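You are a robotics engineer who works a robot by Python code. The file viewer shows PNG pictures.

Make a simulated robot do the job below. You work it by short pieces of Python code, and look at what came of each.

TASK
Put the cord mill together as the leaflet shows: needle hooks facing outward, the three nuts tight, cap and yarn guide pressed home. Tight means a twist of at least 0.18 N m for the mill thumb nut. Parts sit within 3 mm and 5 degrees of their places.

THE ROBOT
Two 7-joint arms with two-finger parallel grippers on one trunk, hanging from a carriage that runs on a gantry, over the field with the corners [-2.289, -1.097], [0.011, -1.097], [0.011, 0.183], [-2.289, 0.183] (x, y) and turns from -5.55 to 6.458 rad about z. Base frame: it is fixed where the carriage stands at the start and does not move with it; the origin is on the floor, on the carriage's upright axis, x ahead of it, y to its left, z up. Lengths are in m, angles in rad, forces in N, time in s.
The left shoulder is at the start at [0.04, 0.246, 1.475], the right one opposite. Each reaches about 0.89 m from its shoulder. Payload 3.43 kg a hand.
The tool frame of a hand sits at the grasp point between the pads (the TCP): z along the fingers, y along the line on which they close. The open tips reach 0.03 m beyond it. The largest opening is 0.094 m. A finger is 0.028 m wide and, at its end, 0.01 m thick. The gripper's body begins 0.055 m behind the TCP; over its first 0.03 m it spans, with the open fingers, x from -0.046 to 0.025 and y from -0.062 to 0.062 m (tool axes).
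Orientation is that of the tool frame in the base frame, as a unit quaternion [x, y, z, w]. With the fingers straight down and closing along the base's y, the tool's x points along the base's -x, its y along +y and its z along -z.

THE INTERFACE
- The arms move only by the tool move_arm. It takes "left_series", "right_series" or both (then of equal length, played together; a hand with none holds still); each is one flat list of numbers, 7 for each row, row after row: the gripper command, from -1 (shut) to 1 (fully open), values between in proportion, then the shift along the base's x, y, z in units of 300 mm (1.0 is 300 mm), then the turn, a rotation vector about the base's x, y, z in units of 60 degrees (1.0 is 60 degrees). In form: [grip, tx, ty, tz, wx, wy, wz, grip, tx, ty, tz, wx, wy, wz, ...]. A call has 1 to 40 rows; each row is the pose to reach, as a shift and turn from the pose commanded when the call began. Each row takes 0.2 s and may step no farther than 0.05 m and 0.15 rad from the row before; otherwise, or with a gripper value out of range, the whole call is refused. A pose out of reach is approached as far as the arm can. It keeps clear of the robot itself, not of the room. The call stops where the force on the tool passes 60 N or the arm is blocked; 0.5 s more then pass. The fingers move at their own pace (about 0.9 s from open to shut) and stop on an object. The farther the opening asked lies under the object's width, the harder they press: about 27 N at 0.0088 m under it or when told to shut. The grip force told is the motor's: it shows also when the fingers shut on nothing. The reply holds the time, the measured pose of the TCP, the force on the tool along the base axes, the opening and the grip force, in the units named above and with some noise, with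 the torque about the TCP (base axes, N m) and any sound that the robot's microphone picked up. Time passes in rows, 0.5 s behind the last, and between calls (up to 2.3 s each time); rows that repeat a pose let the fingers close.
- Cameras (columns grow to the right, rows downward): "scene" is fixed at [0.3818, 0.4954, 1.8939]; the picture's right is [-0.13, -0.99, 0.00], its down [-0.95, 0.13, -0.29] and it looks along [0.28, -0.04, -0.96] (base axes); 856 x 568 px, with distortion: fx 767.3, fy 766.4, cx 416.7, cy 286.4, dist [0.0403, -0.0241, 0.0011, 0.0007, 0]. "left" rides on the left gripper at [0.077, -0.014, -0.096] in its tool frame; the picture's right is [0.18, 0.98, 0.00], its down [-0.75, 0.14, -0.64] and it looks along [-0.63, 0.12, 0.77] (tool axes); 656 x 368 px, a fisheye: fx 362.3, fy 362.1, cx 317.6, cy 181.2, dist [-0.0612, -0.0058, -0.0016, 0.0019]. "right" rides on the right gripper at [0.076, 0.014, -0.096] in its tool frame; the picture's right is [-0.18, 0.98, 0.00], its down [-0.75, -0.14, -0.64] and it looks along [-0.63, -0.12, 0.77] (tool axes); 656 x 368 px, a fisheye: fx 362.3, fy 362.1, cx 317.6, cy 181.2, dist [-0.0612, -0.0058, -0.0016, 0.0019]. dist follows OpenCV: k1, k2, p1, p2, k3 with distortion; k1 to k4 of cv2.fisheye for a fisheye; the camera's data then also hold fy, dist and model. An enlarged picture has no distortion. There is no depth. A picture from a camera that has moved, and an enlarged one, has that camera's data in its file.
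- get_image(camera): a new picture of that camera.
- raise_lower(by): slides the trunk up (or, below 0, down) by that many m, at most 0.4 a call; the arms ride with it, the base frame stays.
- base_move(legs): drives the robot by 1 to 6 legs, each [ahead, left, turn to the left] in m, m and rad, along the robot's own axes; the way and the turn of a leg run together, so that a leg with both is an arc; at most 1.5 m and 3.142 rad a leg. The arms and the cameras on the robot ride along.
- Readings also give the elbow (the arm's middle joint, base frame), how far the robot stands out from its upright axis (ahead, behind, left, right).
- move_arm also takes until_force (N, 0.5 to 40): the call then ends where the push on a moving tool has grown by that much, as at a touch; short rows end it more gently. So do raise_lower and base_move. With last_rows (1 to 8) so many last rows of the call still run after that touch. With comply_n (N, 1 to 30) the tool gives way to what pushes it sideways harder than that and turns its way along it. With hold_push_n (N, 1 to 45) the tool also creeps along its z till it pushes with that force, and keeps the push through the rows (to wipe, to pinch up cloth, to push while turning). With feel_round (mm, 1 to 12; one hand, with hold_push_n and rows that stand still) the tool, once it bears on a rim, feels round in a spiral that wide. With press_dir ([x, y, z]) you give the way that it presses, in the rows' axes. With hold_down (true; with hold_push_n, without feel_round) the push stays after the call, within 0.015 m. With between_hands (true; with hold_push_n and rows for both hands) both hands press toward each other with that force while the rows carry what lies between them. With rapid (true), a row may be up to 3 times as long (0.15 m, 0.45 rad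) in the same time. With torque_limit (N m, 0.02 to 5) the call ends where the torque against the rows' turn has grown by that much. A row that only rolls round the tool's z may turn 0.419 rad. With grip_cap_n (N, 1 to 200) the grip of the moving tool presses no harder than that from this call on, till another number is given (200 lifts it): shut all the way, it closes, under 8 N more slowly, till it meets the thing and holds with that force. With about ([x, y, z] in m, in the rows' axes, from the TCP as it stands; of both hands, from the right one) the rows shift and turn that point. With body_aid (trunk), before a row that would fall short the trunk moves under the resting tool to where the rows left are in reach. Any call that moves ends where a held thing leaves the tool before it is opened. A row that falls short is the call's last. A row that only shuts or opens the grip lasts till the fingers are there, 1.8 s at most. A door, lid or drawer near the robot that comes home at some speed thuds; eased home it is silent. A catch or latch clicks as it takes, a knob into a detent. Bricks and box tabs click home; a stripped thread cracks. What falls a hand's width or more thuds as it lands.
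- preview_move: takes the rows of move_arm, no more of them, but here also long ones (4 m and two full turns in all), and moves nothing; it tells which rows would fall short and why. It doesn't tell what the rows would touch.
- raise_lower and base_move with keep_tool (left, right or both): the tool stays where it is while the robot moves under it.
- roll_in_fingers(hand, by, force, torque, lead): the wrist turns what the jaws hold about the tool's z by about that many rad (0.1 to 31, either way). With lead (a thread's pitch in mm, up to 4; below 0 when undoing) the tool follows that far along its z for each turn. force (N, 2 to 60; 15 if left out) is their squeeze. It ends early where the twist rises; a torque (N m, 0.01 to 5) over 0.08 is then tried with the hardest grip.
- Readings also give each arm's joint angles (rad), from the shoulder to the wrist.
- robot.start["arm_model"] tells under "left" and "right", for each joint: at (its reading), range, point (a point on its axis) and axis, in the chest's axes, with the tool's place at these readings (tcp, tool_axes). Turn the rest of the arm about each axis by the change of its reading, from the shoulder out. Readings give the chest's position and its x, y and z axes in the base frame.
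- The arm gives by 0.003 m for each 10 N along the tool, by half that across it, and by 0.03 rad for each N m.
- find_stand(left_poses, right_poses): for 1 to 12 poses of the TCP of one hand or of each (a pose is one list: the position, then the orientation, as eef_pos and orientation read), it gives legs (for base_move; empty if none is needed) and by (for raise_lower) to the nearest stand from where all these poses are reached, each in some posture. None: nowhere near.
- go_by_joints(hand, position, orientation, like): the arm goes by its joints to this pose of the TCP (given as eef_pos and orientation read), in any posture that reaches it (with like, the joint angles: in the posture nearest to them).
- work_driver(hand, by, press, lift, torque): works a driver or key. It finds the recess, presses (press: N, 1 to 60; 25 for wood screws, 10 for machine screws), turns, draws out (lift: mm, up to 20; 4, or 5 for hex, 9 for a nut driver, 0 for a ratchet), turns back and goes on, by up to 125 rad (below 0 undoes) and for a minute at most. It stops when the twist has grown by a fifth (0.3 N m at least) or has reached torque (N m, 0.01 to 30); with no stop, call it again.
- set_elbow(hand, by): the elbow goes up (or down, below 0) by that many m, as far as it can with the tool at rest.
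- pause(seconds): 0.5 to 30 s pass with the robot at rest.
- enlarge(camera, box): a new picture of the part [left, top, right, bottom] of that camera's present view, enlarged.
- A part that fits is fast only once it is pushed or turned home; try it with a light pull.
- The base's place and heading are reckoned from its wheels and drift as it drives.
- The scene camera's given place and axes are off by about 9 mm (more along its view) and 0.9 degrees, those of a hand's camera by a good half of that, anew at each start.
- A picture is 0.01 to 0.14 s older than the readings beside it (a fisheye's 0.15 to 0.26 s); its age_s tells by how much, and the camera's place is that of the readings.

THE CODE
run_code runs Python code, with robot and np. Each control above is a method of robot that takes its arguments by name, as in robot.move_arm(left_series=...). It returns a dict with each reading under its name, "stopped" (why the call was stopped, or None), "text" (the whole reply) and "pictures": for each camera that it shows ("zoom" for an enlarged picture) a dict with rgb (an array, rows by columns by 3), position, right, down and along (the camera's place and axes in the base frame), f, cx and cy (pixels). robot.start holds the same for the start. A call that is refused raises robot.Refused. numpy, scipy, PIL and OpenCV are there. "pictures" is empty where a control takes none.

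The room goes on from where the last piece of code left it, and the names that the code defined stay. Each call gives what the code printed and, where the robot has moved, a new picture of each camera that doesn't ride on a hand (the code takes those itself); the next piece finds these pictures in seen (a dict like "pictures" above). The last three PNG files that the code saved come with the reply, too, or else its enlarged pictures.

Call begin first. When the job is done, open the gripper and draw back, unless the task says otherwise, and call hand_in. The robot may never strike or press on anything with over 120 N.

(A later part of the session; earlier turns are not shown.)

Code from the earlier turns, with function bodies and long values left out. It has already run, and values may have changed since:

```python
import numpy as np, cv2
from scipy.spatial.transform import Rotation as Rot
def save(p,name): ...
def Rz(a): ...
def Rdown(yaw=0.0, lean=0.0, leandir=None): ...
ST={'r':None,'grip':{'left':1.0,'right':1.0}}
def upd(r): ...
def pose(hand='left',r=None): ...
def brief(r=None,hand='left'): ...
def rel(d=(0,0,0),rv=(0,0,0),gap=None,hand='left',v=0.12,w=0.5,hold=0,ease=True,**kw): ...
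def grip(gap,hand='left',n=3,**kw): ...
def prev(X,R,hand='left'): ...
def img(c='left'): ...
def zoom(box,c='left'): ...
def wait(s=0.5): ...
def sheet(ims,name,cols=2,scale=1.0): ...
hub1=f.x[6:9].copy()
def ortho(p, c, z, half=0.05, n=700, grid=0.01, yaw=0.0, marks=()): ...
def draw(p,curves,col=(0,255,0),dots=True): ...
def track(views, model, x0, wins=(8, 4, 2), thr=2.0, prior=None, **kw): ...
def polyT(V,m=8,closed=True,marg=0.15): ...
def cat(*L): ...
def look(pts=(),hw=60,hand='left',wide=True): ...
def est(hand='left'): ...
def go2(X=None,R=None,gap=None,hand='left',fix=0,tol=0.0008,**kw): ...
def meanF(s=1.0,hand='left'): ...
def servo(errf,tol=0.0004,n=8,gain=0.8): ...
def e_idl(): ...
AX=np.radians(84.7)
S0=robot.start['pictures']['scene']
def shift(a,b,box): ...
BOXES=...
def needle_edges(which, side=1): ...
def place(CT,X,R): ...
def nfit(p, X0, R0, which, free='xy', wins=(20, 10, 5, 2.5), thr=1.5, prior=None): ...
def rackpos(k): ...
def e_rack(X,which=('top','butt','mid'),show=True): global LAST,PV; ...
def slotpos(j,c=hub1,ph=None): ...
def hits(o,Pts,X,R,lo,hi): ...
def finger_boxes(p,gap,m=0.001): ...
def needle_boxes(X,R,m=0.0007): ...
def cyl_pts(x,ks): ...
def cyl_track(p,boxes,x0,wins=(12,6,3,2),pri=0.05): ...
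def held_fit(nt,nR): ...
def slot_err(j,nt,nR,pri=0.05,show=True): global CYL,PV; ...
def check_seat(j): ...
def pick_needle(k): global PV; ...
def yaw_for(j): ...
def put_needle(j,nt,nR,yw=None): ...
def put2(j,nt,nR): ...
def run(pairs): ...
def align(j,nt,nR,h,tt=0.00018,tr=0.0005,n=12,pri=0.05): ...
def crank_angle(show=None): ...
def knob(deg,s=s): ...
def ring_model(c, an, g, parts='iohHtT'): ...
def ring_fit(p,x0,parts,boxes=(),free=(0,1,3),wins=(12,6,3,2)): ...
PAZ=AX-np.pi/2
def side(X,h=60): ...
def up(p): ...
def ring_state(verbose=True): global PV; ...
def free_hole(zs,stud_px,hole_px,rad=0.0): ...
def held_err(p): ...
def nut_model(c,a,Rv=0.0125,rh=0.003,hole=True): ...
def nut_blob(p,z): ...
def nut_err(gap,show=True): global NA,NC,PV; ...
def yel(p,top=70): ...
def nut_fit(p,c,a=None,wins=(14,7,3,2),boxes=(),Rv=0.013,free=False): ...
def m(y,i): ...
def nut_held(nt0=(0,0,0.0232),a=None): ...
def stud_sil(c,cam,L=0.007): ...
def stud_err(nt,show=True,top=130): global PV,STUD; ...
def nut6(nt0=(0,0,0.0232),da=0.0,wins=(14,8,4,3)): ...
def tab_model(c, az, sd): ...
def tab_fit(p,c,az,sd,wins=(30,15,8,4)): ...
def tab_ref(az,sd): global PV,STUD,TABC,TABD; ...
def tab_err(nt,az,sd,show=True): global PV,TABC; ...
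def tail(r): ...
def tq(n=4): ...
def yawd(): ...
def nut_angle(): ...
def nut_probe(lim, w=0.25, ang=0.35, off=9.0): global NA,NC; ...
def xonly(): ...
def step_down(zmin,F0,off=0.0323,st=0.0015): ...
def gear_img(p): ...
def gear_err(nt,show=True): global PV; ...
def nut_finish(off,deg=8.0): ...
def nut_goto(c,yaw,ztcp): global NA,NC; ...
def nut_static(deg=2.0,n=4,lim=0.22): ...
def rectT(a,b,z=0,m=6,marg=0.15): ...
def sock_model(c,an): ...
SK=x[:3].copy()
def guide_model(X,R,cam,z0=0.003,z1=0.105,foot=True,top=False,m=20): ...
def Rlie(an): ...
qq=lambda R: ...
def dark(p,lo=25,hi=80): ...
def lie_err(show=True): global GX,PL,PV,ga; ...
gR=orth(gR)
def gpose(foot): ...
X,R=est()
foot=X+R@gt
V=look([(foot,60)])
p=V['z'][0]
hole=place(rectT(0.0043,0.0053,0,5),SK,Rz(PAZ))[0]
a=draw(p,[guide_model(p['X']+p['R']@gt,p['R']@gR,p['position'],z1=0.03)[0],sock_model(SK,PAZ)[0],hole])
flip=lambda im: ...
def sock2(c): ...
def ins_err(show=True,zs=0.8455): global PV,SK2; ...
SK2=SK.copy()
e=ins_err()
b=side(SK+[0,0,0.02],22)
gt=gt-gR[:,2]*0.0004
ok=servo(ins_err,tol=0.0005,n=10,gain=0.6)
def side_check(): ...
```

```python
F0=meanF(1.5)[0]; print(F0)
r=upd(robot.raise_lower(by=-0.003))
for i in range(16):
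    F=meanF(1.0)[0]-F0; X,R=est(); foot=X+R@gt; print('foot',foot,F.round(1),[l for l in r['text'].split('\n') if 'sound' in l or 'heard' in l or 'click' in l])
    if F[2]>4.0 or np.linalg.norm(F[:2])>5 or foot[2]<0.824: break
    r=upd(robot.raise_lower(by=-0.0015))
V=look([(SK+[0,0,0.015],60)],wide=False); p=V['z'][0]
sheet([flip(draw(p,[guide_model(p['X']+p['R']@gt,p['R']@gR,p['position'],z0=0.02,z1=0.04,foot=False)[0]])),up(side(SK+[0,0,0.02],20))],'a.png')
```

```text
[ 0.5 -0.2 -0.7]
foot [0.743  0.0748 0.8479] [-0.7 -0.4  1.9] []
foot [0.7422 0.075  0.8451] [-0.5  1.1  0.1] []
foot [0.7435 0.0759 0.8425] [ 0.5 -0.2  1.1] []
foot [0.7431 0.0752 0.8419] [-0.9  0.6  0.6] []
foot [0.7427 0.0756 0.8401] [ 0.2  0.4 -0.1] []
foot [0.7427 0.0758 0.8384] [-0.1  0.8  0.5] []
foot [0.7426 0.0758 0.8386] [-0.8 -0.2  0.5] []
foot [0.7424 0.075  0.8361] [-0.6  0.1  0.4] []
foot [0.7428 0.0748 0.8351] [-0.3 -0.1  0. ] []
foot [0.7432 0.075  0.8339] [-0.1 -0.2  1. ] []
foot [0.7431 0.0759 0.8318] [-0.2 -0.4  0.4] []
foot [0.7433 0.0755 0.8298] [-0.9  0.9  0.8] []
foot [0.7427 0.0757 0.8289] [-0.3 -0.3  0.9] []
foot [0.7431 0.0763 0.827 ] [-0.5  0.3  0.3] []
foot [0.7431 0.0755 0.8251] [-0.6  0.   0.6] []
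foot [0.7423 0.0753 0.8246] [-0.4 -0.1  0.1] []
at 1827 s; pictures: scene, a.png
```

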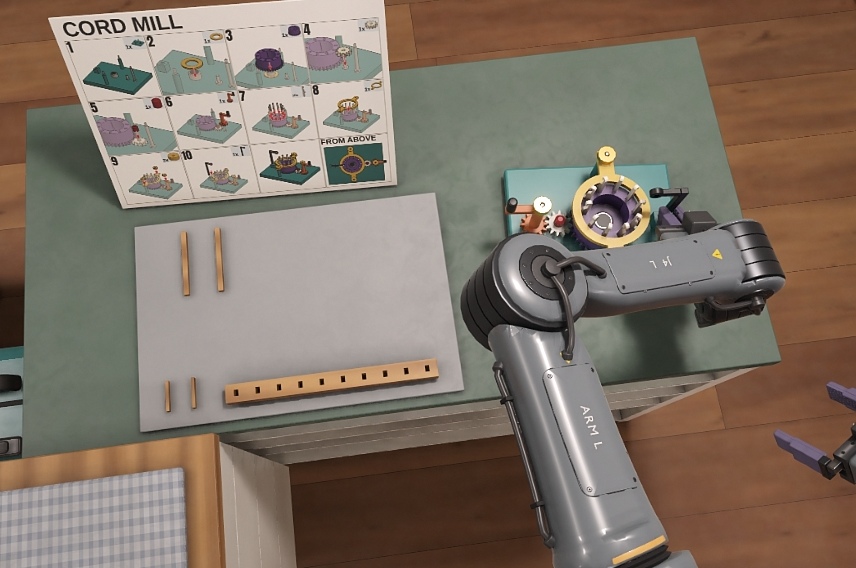

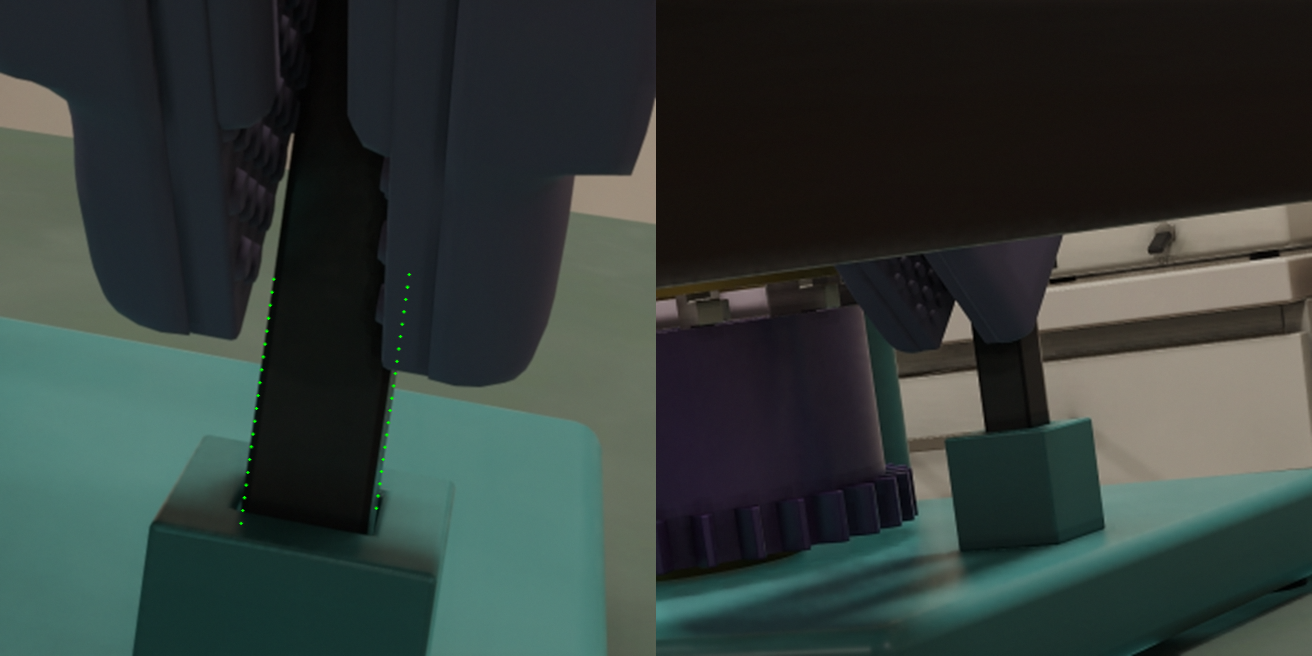

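```python
snd=lambda r:[l for l in r['text'].split('\n') if not l.startswith(('clock','left','right','trunk','robot x','stands','chest','stops'))]
for i in range(10):
    r=upd(robot.raise_lower(by=-0.001)); s=snd(r)
    F=meanF(1.0)[0]-F0; X,R=est(); foot=X+R@gt; print('foot',foot,F.round(1),s,snd(ST['r']))
    if F[2]>6.0 or np.linalg.norm(F[:2])>5 or foot[2]<0.814: break
V=look([(SK+[0,0,0.015],60)],wide=False); p=V['z'][0]
sheet([flip(draw(p,[guide_model(p['X']+p['R']@gt,p['R']@gR,p['position'],z0=0.025,z1=0.04,foot=False)[0]])),up(side(SK+[0,0,0.02],20))],'a.png')
```

```text
foot [0.7424 0.0748 0.8242] [-1.5  1.5  6. ] [] []
foot [0.7425 0.0748 0.8242] [-2.7  1.3  7.8] [] []
at 1830 s; pictures: scene, a.png
```

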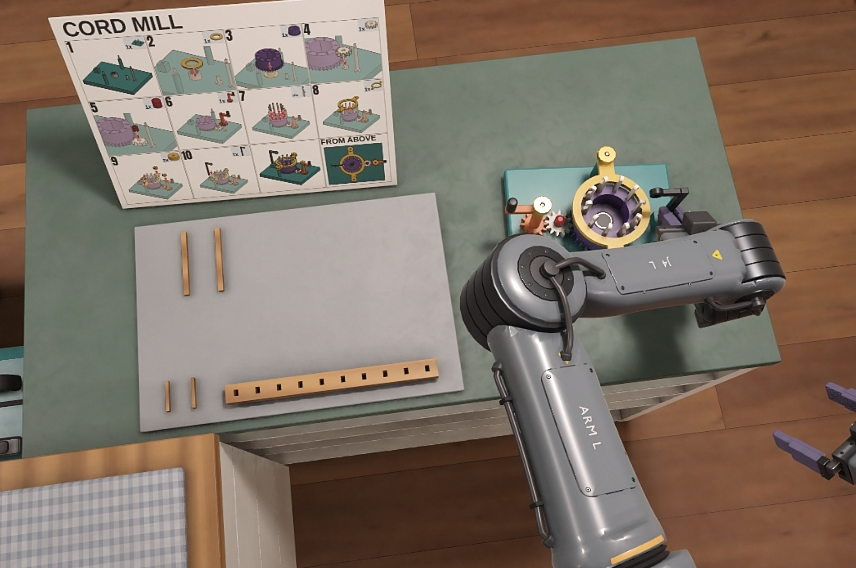

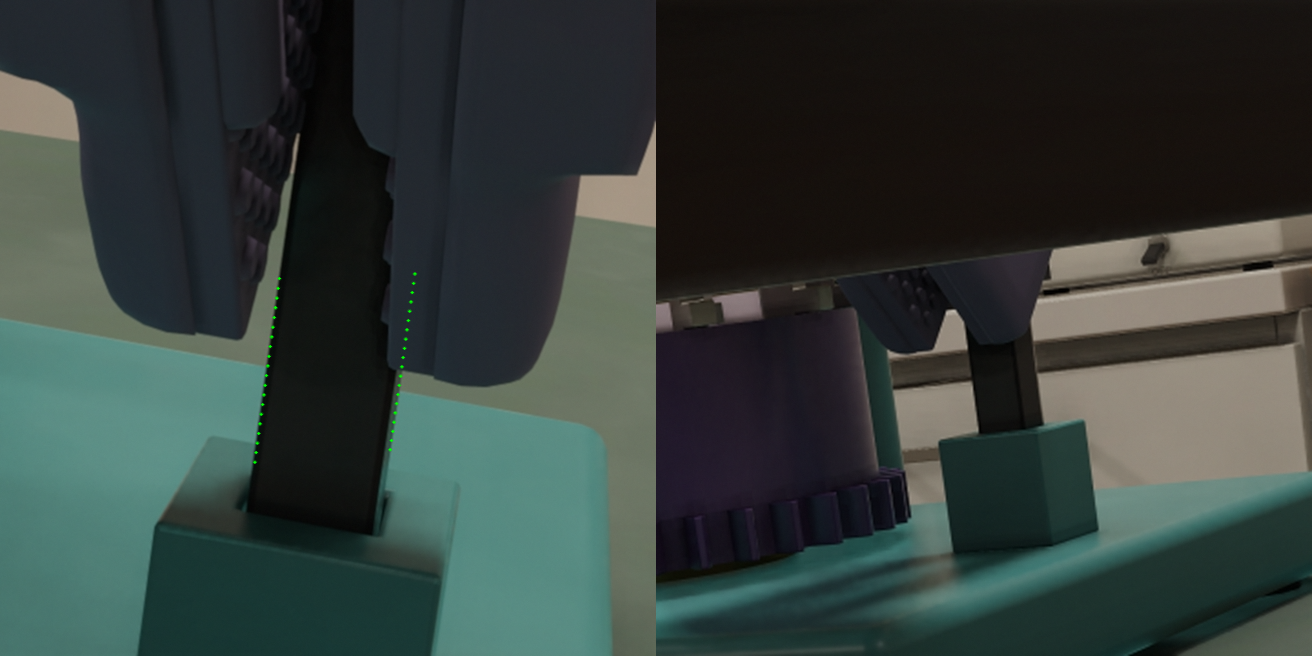

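```python
for i in range(7):
    r=upd(robot.raise_lower(by=-0.001)); s=snd(r); Fi=np.array(r['left_force'])-F0
    F=meanF(0.6)[0]-F0; X,R=est(); foot=X+R@gt; print('foot',foot,Fi.round(1),F.round(1),s,snd(ST['r']))
    if F[2]>18.0 or np.linalg.norm(F[:2])>9 or foot[2]<0.817 or s: break
V=look([(SK+[0,0,0.015],60)],wide=False); p=V['z'][0]
sheet([flip(draw(p,[guide_model(p['X']+p['R']@gt,p['R']@gR,p['position'],z0=0.025,z1=0.04,foot=False)[0]])),up(side(SK+[0,0,0.02],20))],'a.png'); print(brief())
```

```text
foot [0.7422 0.0752 0.8242] [-3.5  2.3 10.8] [-3.7  1.9 10.5] [] []
foot [0.7435 0.0757 0.823 ] [-4.8  3.  12.5] [-3.8  2.7 13.9] [] []
foot [0.7437 0.0757 0.8231] [-5.7  2.6 14.5] [-5.2  3.3 15.1] [] []
foot [0.7427 0.0752 0.8236] [-7.   3.5 17.5] [-6.2  3.5 17.3] [] []
foot [0.7438 0.0754 0.8237] [-6.9  4.2 18.9] [-6.3  4.8 19.5] [] []
t1836.9 X[0.7139 0.0784 0.8925] yaw-5.3 z[ 0.72  -0.068 -0.69 ] F[-7.0, 3.9, 18.6] T[-0.03, -0.27, 0.13] gap0.0089 gf26.7 q[ 1.41  1.09 -1.81  1.77 -1.01 -0.94  2.88] el[0.56 0.37 1.21] ch1.2428 | stops so far: 2
at 1837 s; pictures: scene, a.png
```

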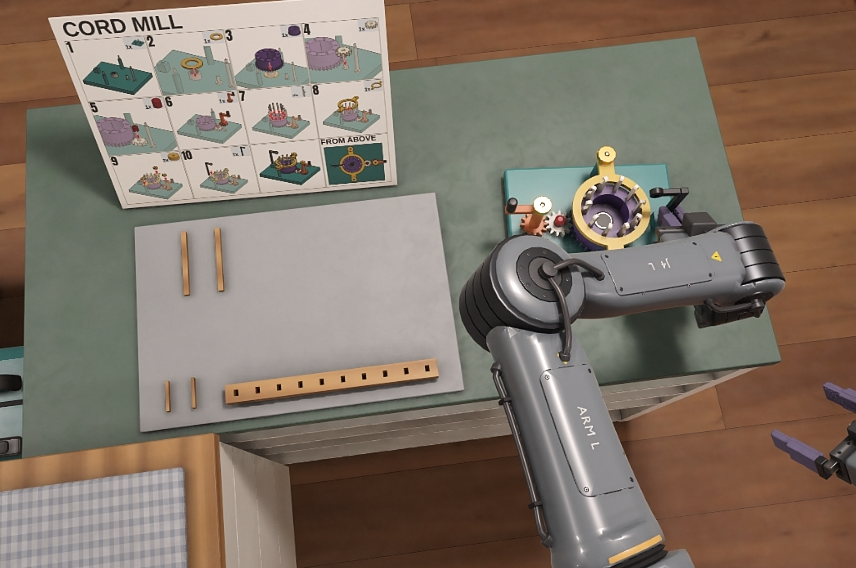

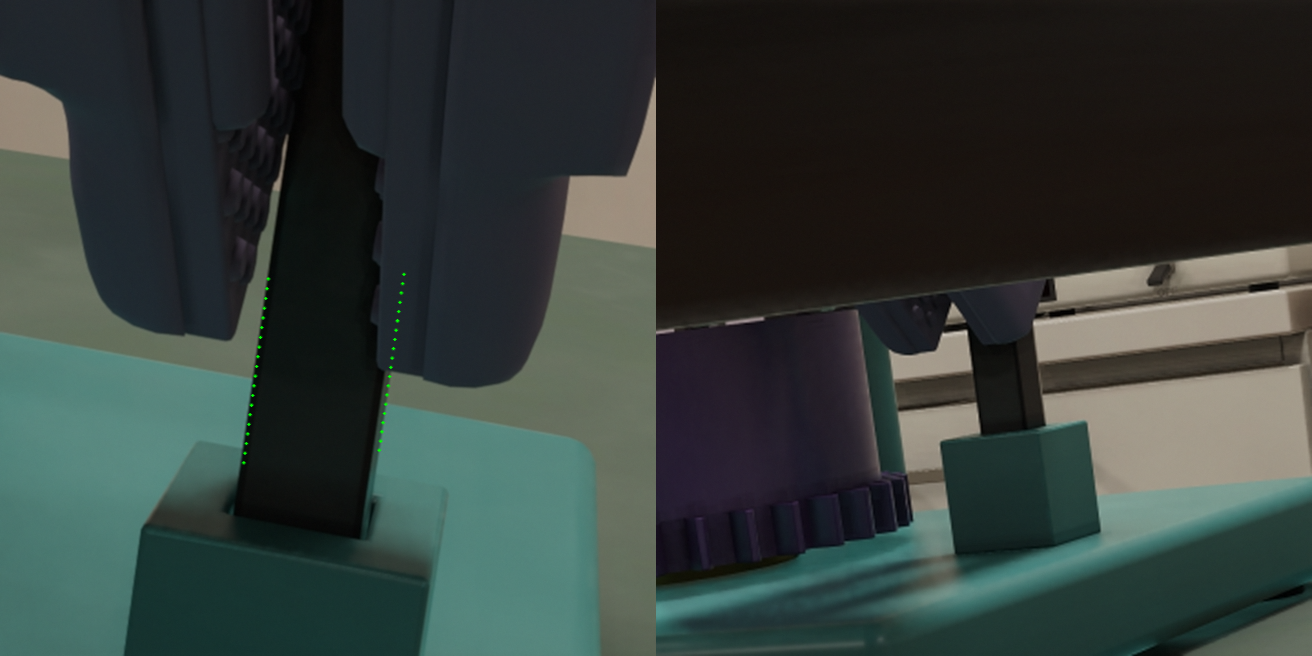

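```python
r=upd(robot.raise_lower(by=0.005)); print(snd(r))
for i in range(8):
    r=upd(robot.raise_lower(by=0.001)); s=snd(r)
    F=meanF(0.6)[0]-F0; X,R=est(); foot=X+R@gt; print('foot',foot,F.round(1),s,snd(ST['r']))
    if F[2]<-3.5 or foot[2]>0.8275 or s: break
save(up(side(SK+[0,0,0.02],20)),'a.png')
```

```text
[]
foot [0.7436 0.0755 0.8239] [-3.6  0.1  4.7] [] []
foot [0.7434 0.0753 0.8237] [-0.8  0.2  3.1] [] []
foot [0.7431 0.0758 0.8236] [-0.4  0.6  0.1] [] []
foot [0.7426 0.0759 0.8238] [-1.1  0.1  0.5] [] []
foot [0.7426 0.0759 0.8239] [-0.5 -0.7 -3.3] [] []
foot [0.7421 0.0758 0.8237] [ 1.4  0.6 -6.7] [] []
at 1845 s; pictures: scene, a.png
```

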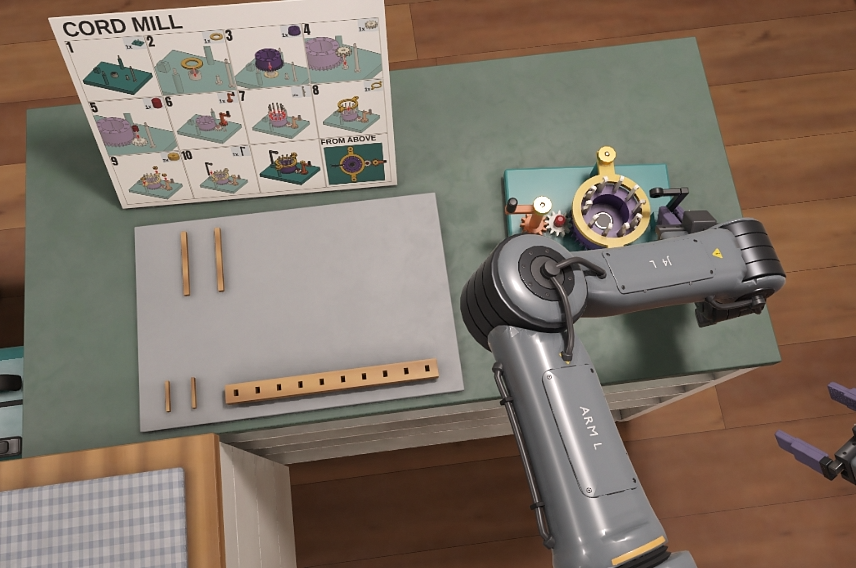

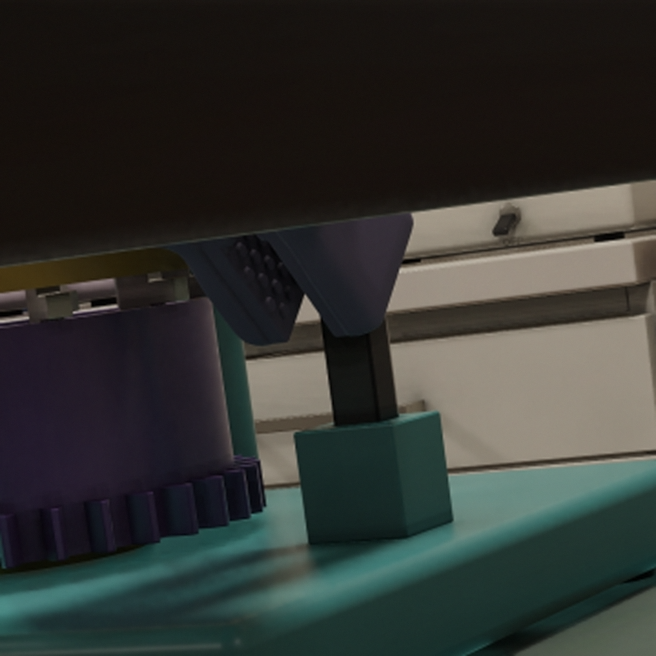

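```python
r=upd(robot.raise_lower(by=-0.008)); F=meanF(0.6)[0]-F0; X,R=est(); print('foot',X+R@gt,F.round(1),snd(r))
for i in range(8):
    r=upd(robot.raise_lower(by=0.001 if F[2]<8 else 0.002)); F=meanF(0.6)[0]-F0; print(F.round(1))
    if F[2]<2.5: break
r=grip(0.018,n=4); print(brief())
X,R=est(); r=rel(-R[:,2]*0.05,v=0.025,until_force=4); print(brief())
if not r['stopped']:
    r=rel([-0.03,0,0.05],v=0.06); print(brief())
V=look([(SK+[0,0.02,0.07],120)]); sheet([flip(V['z'][0]['rgb']),up(side(SK+[0,0.02,0.05],45))],'a.png')
```

```text
foot [0.7423 0.076  0.8243] [-5.2  3.5 11.6] []
[-4.5  3.2  8.5]
[-3.8  1.7  4.2]
[-0.8  1.   3.4]
[-1.1  0.2  0. ]
t1852.3 X[0.713  0.0772 0.8934] yaw-5.2 z[ 0.707 -0.065 -0.704] F[1.2, 0.0, -0.3] T[0.01, 0.01, 0.01] gap0.0177 gf0.0 q[ 1.41  1.09 -1.82  1.76 -1.01 -0.92  2.87] el[0.56 0.37 1.21] ch1.2476 | left joints allow a turn about the tool's z of: [6.109, -0.175] / stops so far: 2
t1855.2 X[0.679  0.0819 0.9288] yaw-5.3 z[ 0.708 -0.066 -0.703] F[-0.1, -0.5, 0.0] T[0.0, -0.01, 0.01] gap0.0177 gf0.1 q[ 1.13  1.1  -1.36  1.89 -1.35 -1.03  3.01] el[0.55 0.38 1.18] ch1.2497 | left joints allow a turn about the tool's z of: [6.283, 0.0] / stops so far: 2
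t1856.0 X[0.6743 0.0807 0.9403] yaw-5.6 z[ 0.71  -0.07  -0.701] F[0.5, -0.6, -0.2] T[-0.06, 0.0, 0.0] gap0.0177 gf0.1 q[ 1.01  1.09 -1.17  1.91 -1.46 -1.06  3.02] el[0.54 0.39 1.16] ch1.2463 | left hand out of reach, approached as far as the arm can: row 2 (row 2: joint 5, 7 at its end (1 is at the shoulder); short by 0.009 m and 0.0 rad) / left joints allow a turn about the tool's z of: [6.109, 0.0] / stops so far: 2
at 1856 s; pictures: scene, a.png
```

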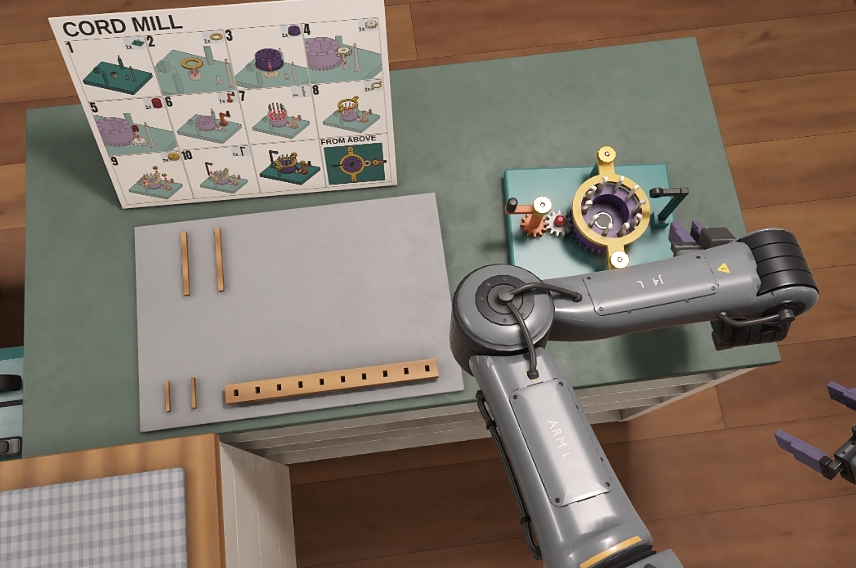

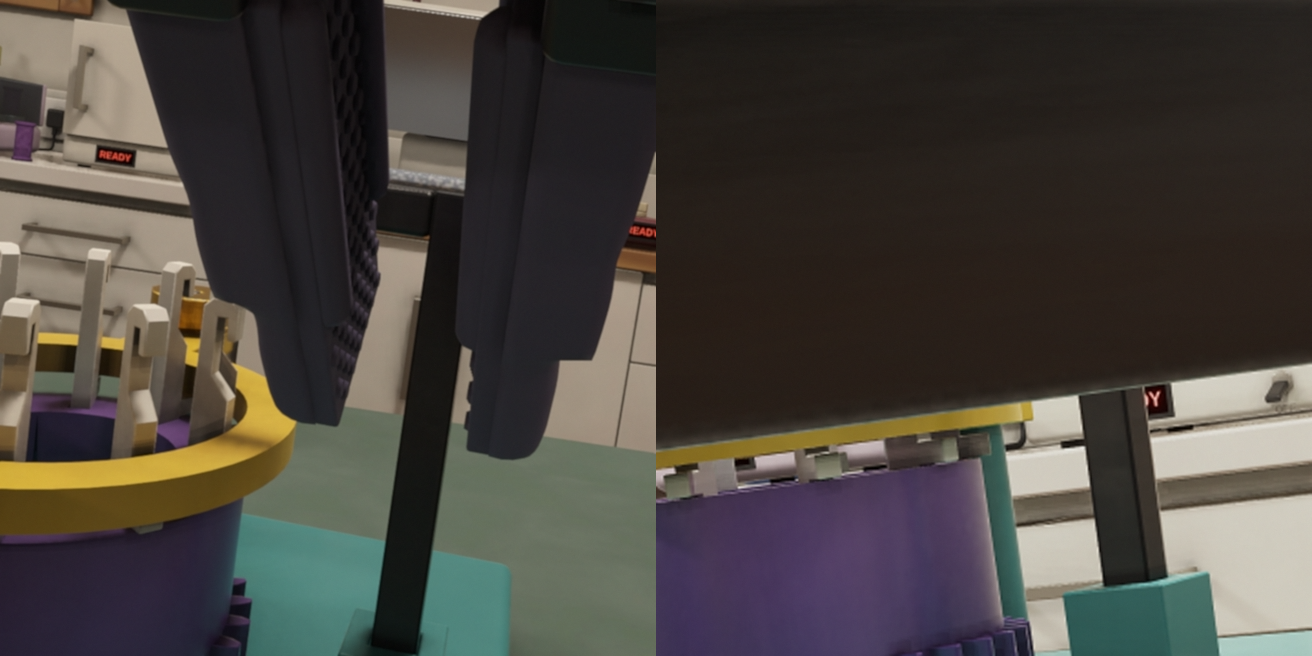

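```python
r=upd(robot.raise_lower(by=0.13)); print(brief())
r=go2([0.70,0.13,1.06],Rdown(-0.6),gap=0.09,v=0.08,w=0.4); print(brief())
r=go2([0.80,0.175,1.05],Rdown(-0.1),v=0.1,w=0.5); print(brief())
V=look([(np.r_[hub1[:2],0.89]+[0,0.02,0],160)]); p=V['z'][0]; TOP=p
sheet([p,up(side(np.r_[hub1[:2],0.885],75))],'a.png')
save(ortho(V['p'],hub1+[0,0.02,0],0.8865,half=0.14,n=1000,grid=0,yaw=PAZ),'b.png')
```

```text
t1858.5 X[0.6736 0.0824 1.07  ] yaw-5.9 z[ 0.707 -0.073 -0.703] F[-0.3, 0.5, 0.1] T[-0.04, 0.02, 0.03] gap0.0177 gf0.0 q[ 0.99  1.09 -1.15  1.91 -1.46 -1.06  3.01] el[0.54 0.38 1.29] ch1.3768 | stops so far: 2
t1861.4 X[0.7005 0.1313 1.06  ] yaw-34.2 z[ 0.001  0.004 -1.   ] F[-0.5, 1.1, 0.5] T[-0.02, 0.01, -0.02] gap0.0902 gf0.1 q[ 1.46  1.11 -1.57  1.4  -1.47 -0.04  2.11] el[0.55 0.37 1.36] ch1.3795 | left joints allow a turn about the tool's z of: [5.236, -0.873] / stops so far: 2
t1863.0 X[0.7963 0.1761 1.0497] yaw-5.8 z[ 0.002 -0.004 -1.   ] F[0.6, 0.2, 0.1] T[-0.01, -0.03, 0.04] gap0.0902 gf0.1 q[ 1.61  0.97 -1.95  0.9  -1.3   0.23  2.27] el[0.56 0.33 1.38] ch1.3839 | left joints allow a turn about the tool's z of: [5.411, -0.873] / stops so far: 2
at 1863 s; pictures: scene, a.png, b.png
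```

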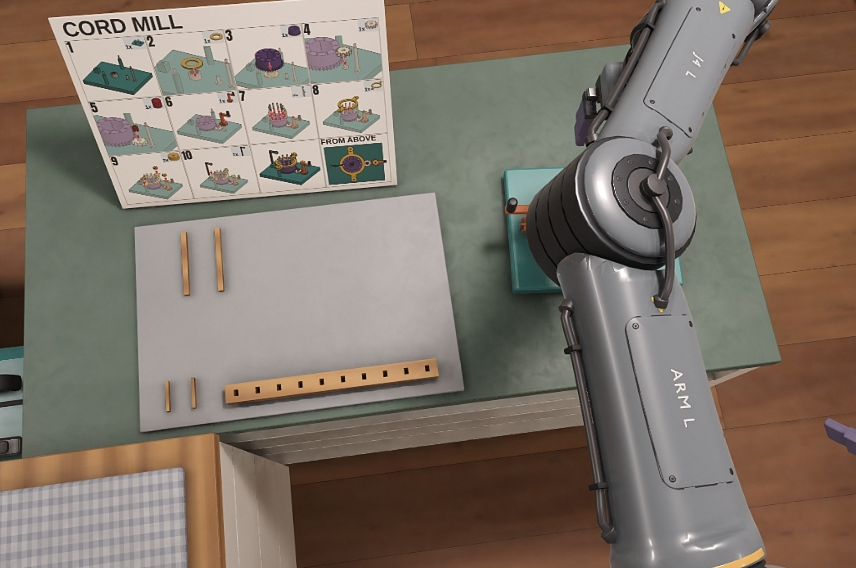

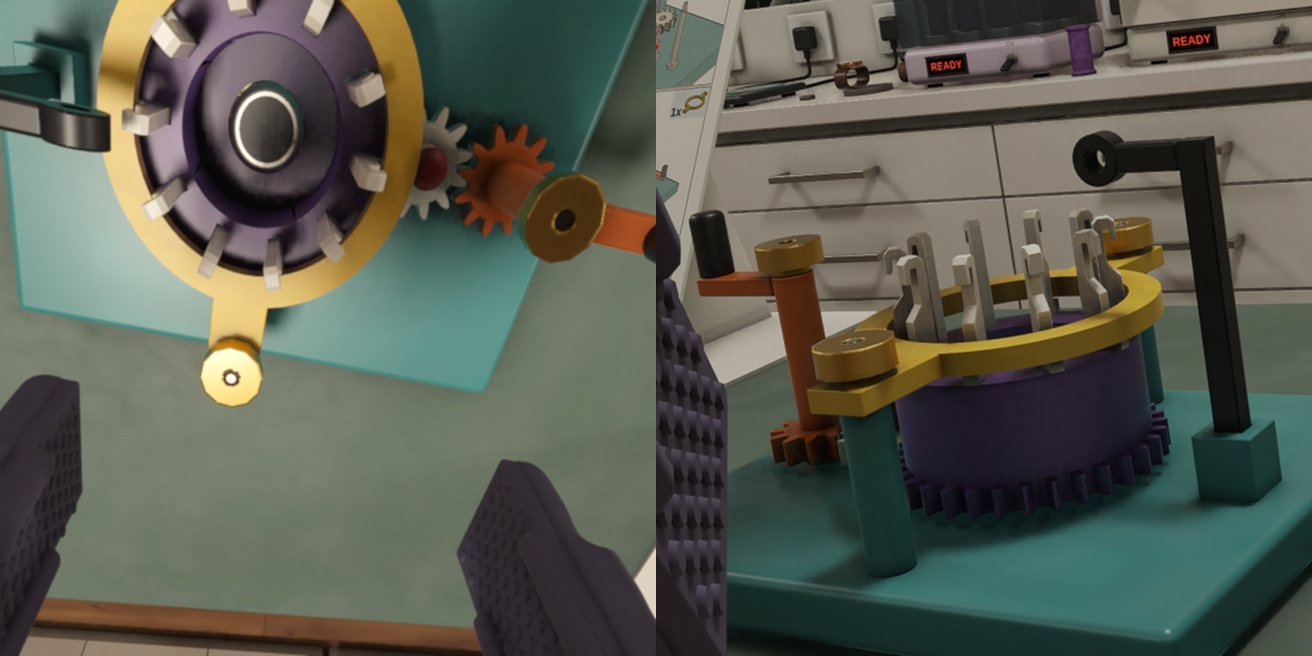

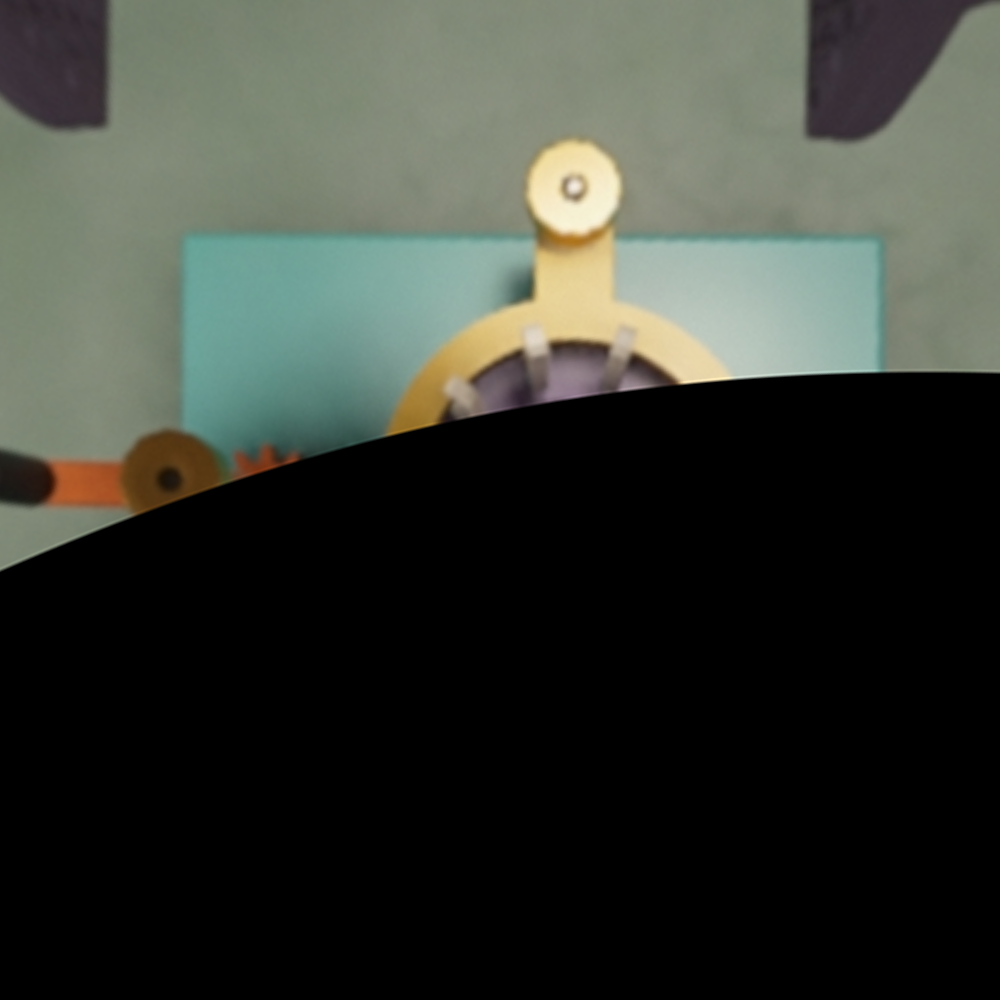

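```python
r=go2([0.715,0.175,1.05],Rdown(-0.1),v=0.1); print(brief())
V=look([(np.r_[hub1[:2],0.9],95),(np.r_[hub1[:2],0.9]+[0,0.03,0],175)]); p=V['z'][0]
mk=[hub1+0.037*np.array([np.cos(AX+k*np.pi/5),np.sin(AX+k*np.pi/5),0]) for k in range(10)]
save(ortho(p,hub1,0.9125,half=0.06,n=900,grid=0.02,yaw=PAZ,marks=mk),'a.png')
save(ortho(V['z'][1],hub1+[0,0.025,0],0.8985,half=0.14,n=1000,grid=0,yaw=PAZ),'b.png')
```

```text
t1864.8 X[0.7137 0.1732 1.0501] yaw-5.8 z[-0.    -0.002 -1.   ] F[0.5, -0.9, -0.5] T[0.02, -0.04, -0.01] gap0.0902 gf0.0 q[ 1.61  1.19 -1.85  1.42 -1.34  0.05  2.55] el[0.55 0.4  1.38] ch1.384 | left joints allow a turn about the tool's z of: [5.585, -0.349] / stops so far: 2
at 1865 s; pictures: scene, a.png, b.png
```

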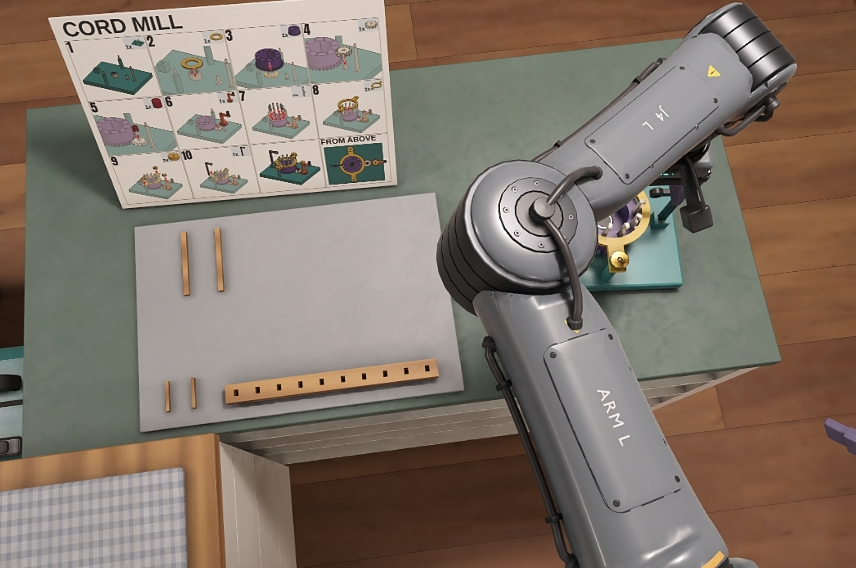

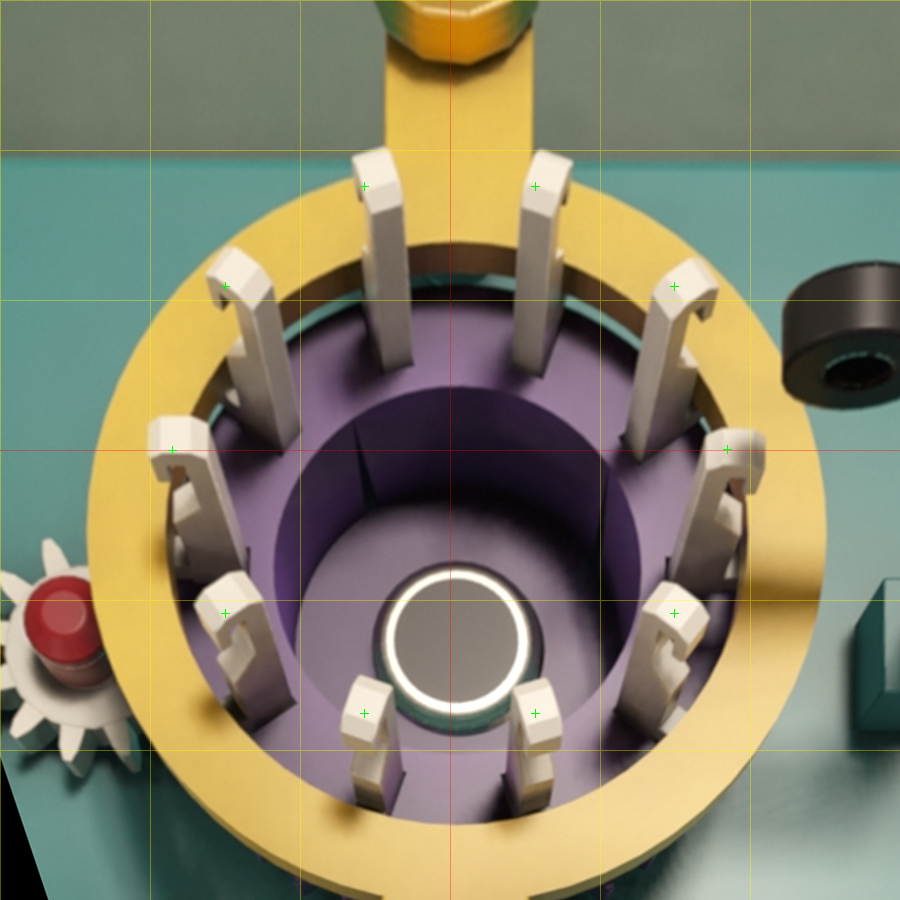

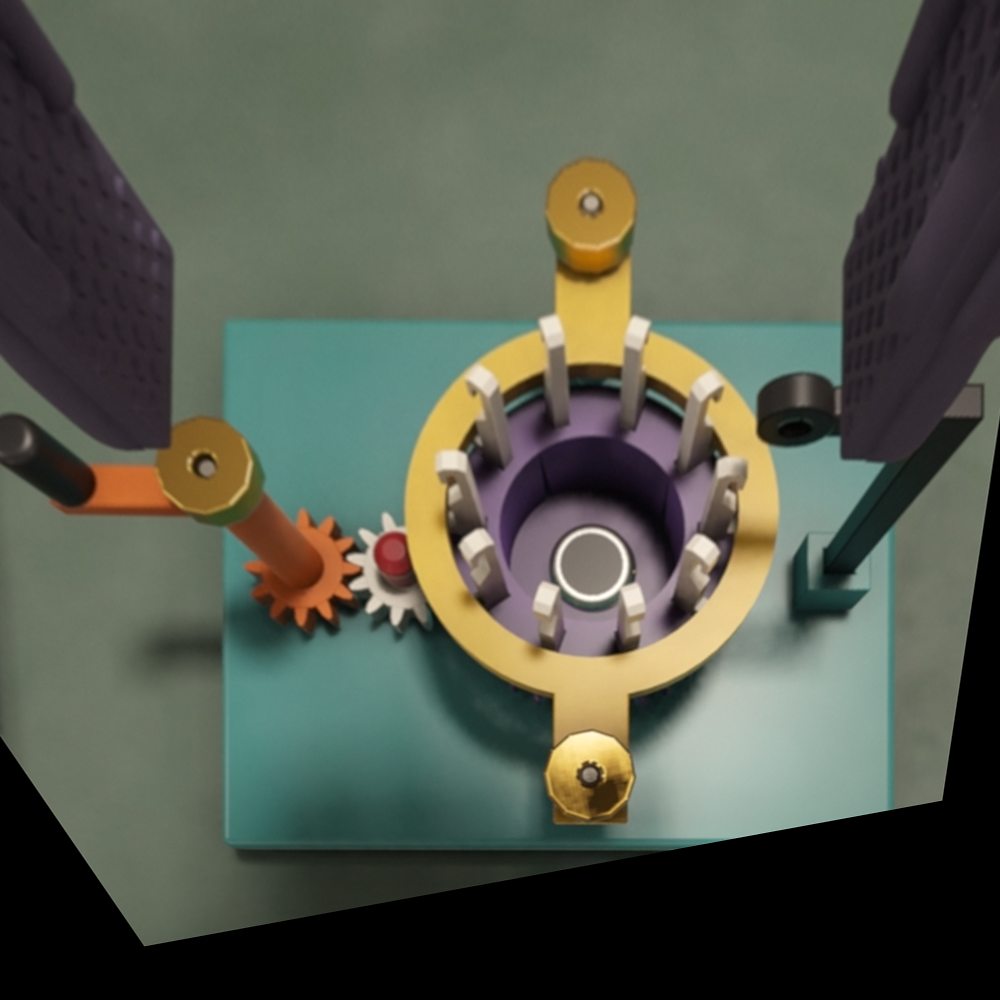

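```python
r=rel([0,0,0.03],gap=0.094)
r=go2([0.56,0.30,1.10],Rdown(-0.9),v=0.12,w=0.5); print(brief())
r=go2([0.46,0.52,1.10],Rdown(-0.9),v=0.12,w=0.5); print(brief())
r=wait(2.0); S5=img('scene')
for k in ('cFL','cNL','cNR','cFR','leaf'):
    try: print(k,shift(S0,S5,BOXES[k]))
    except Exception as e: print(k,'n/a')
sheet([S0,S5],'a.png'); save(zoom([490,130,710,310],'scene'),'b.png')
```

```text
t1868.2 X[0.6184 0.2505 1.0931] yaw-33.7 z[ 0.003  0.003 -1.   ] F[-0.5, -0.3, -0.3] T[-0.03, 0.0, 0.05] gap0.0939 gf0.0 q[ 1.85  1.54 -1.96  1.94 -1.47 -0.03  2.22] el[0.5  0.51 1.39] ch1.3907 | left hand out of reach, approached as far as the arm can: row 6 (row 6: joint 3, 5 at its end (1 is at the shoulder); short by 0.025 m and 0.105 rad) / left joints allow a turn about the tool's z of: [5.236, -0.698] / stops so far: 2
t1869.3 X[0.6163 0.2549 1.0922] yaw-34.2 z[ 0.003  0.003 -1.   ] F[0.6, 0.8, -0.5] T[-0.03, 0.02, -0.03] gap0.0939 gf0.1 q[ 1.84  1.55 -1.96  1.95 -1.46 -0.04  2.21] el[0.5  0.51 1.39] ch1.3958 | left hand out of reach, approached as far as the arm can: row 2 (row 2: joint 3, 5 at its end (1 is at the shoulder); short by 0.012 m and 0.017 rad) / left joints allow a turn about the tool's z of: [5.236, -0.698] / stops so far: 2
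cFL (array([ 0.0024, -0.0754], dtype=float32), 0.994)
cNL n/a
cNR (array([-0.3397,  0.0054], dtype=float32), 0.972)
cFR n/a
leaf (array([-0.0136, -0.0031], dtype=float32), 1.0)
at 1871 s; pictures: scene, a.png, b.png
```

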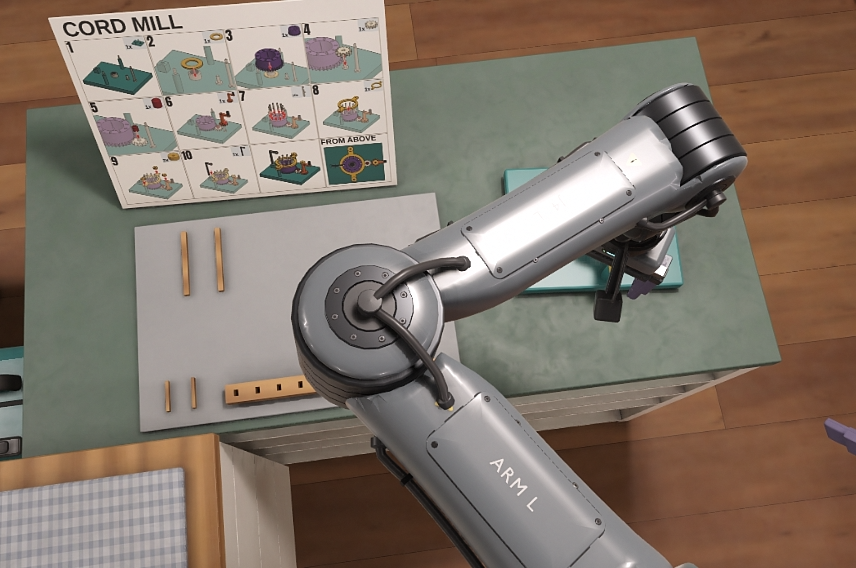

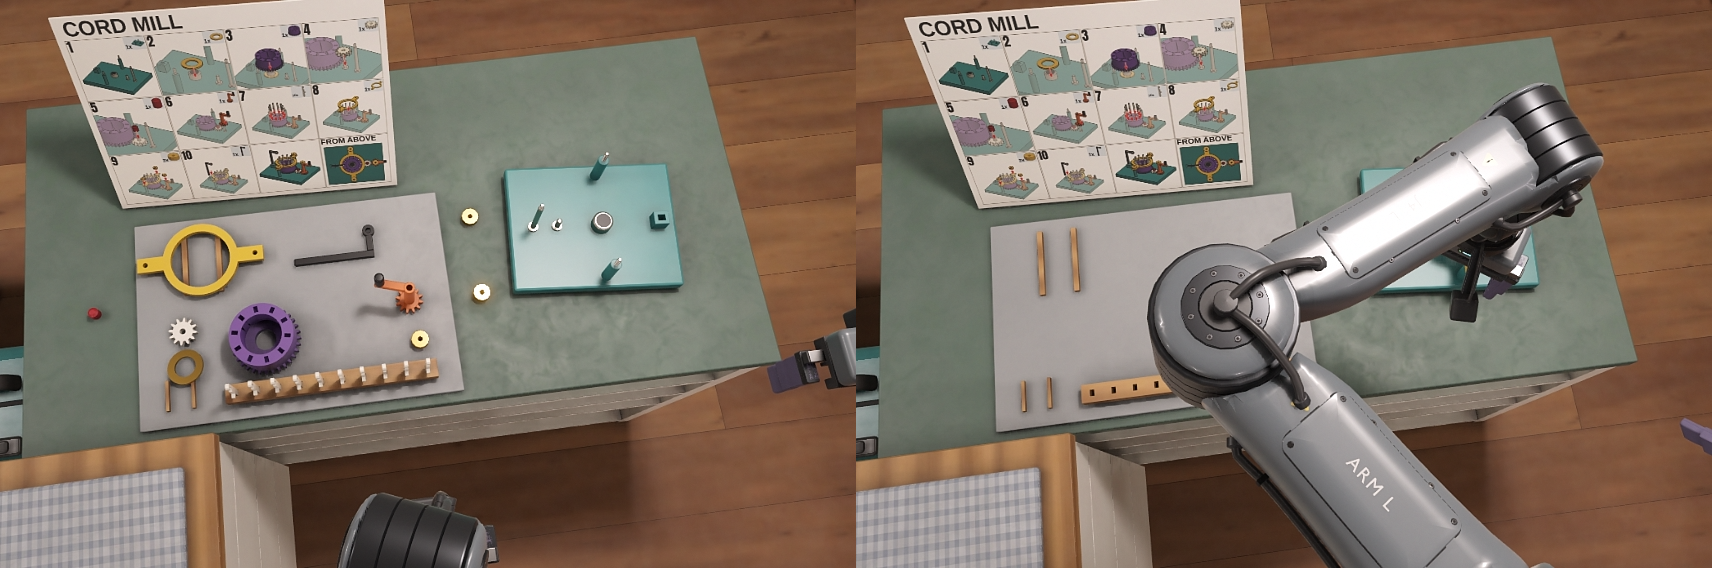

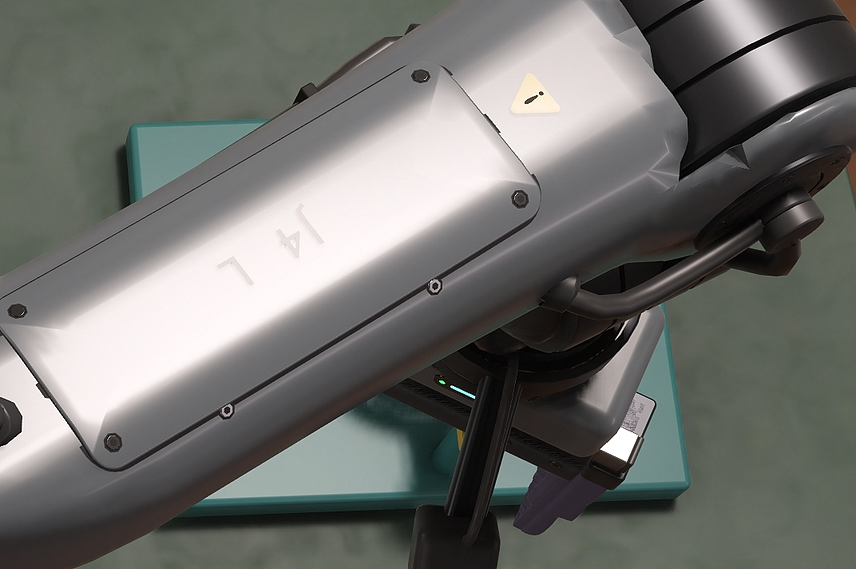

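```python
r=upd(robot.raise_lower(by=0.06,keep_tool='left')); print(brief())
print(prev([0.62,0.56,1.09],Rdown(-0.9)))
r=go2([0.62,0.56,1.09],Rdown(-0.9),v=0.12,w=0.5); print(brief())
r=wait(2.0); S5=img('scene')
for k in ('cFL','cNL','cNR','leaf'):
    try: print(k,shift(S0,S5,BOXES[k]))
    except Exception as e: print(k,'n/a')
save(zoom([490,130,710,310],'scene'),'b.png'); save(up(side(np.r_[hub1[:2],0.885],75)),'a.png')
print(pose('right')[0],ST['r']['right_finger_gap'])
```

```text
t1872.7 X[0.6163 0.2542 1.092 ] yaw-34.2 z[ 0.003  0.003 -1.   ] F[0.8, -0.1, 0.0] T[0.01, -0.01, -0.01] gap0.0939 gf0.0 q[ 1.78  1.51 -2.09  1.9  -1.27 -0.09  2.18] el[0.51 0.5  1.44] ch1.453 | stops so far: 2
every row is in reach
t1875.7 X[0.6191 0.5604 1.09  ] yaw-51.4 z[-0.003  0.004 -1.   ] F[0.7, 0.3, -0.3] T[0.02, -0.01, -0.03] gap0.0939 gf0.0 q[ 1.44  2.07 -1.86  1.62 -1.17  0.04  1.06] el[0.36 0.62 1.47] ch1.4594 | left joints allow a turn about the tool's z of: [4.363, -1.92] / stops so far: 2
cFL (array([ 0.0263, -0.1306], dtype=float32), 0.995)
cNL (array([-0.1238, -0.1051], dtype=float32), 0.994)
cNR (array([-0.3162,  0.0268], dtype=float32), 0.977)
leaf (array([-0.031 , -0.0067], dtype=float32), 1.0)
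[ 0.421  -0.0722  1.0432] 0.0939
at 1878 s; pictures: scene, b.png, a.png
```

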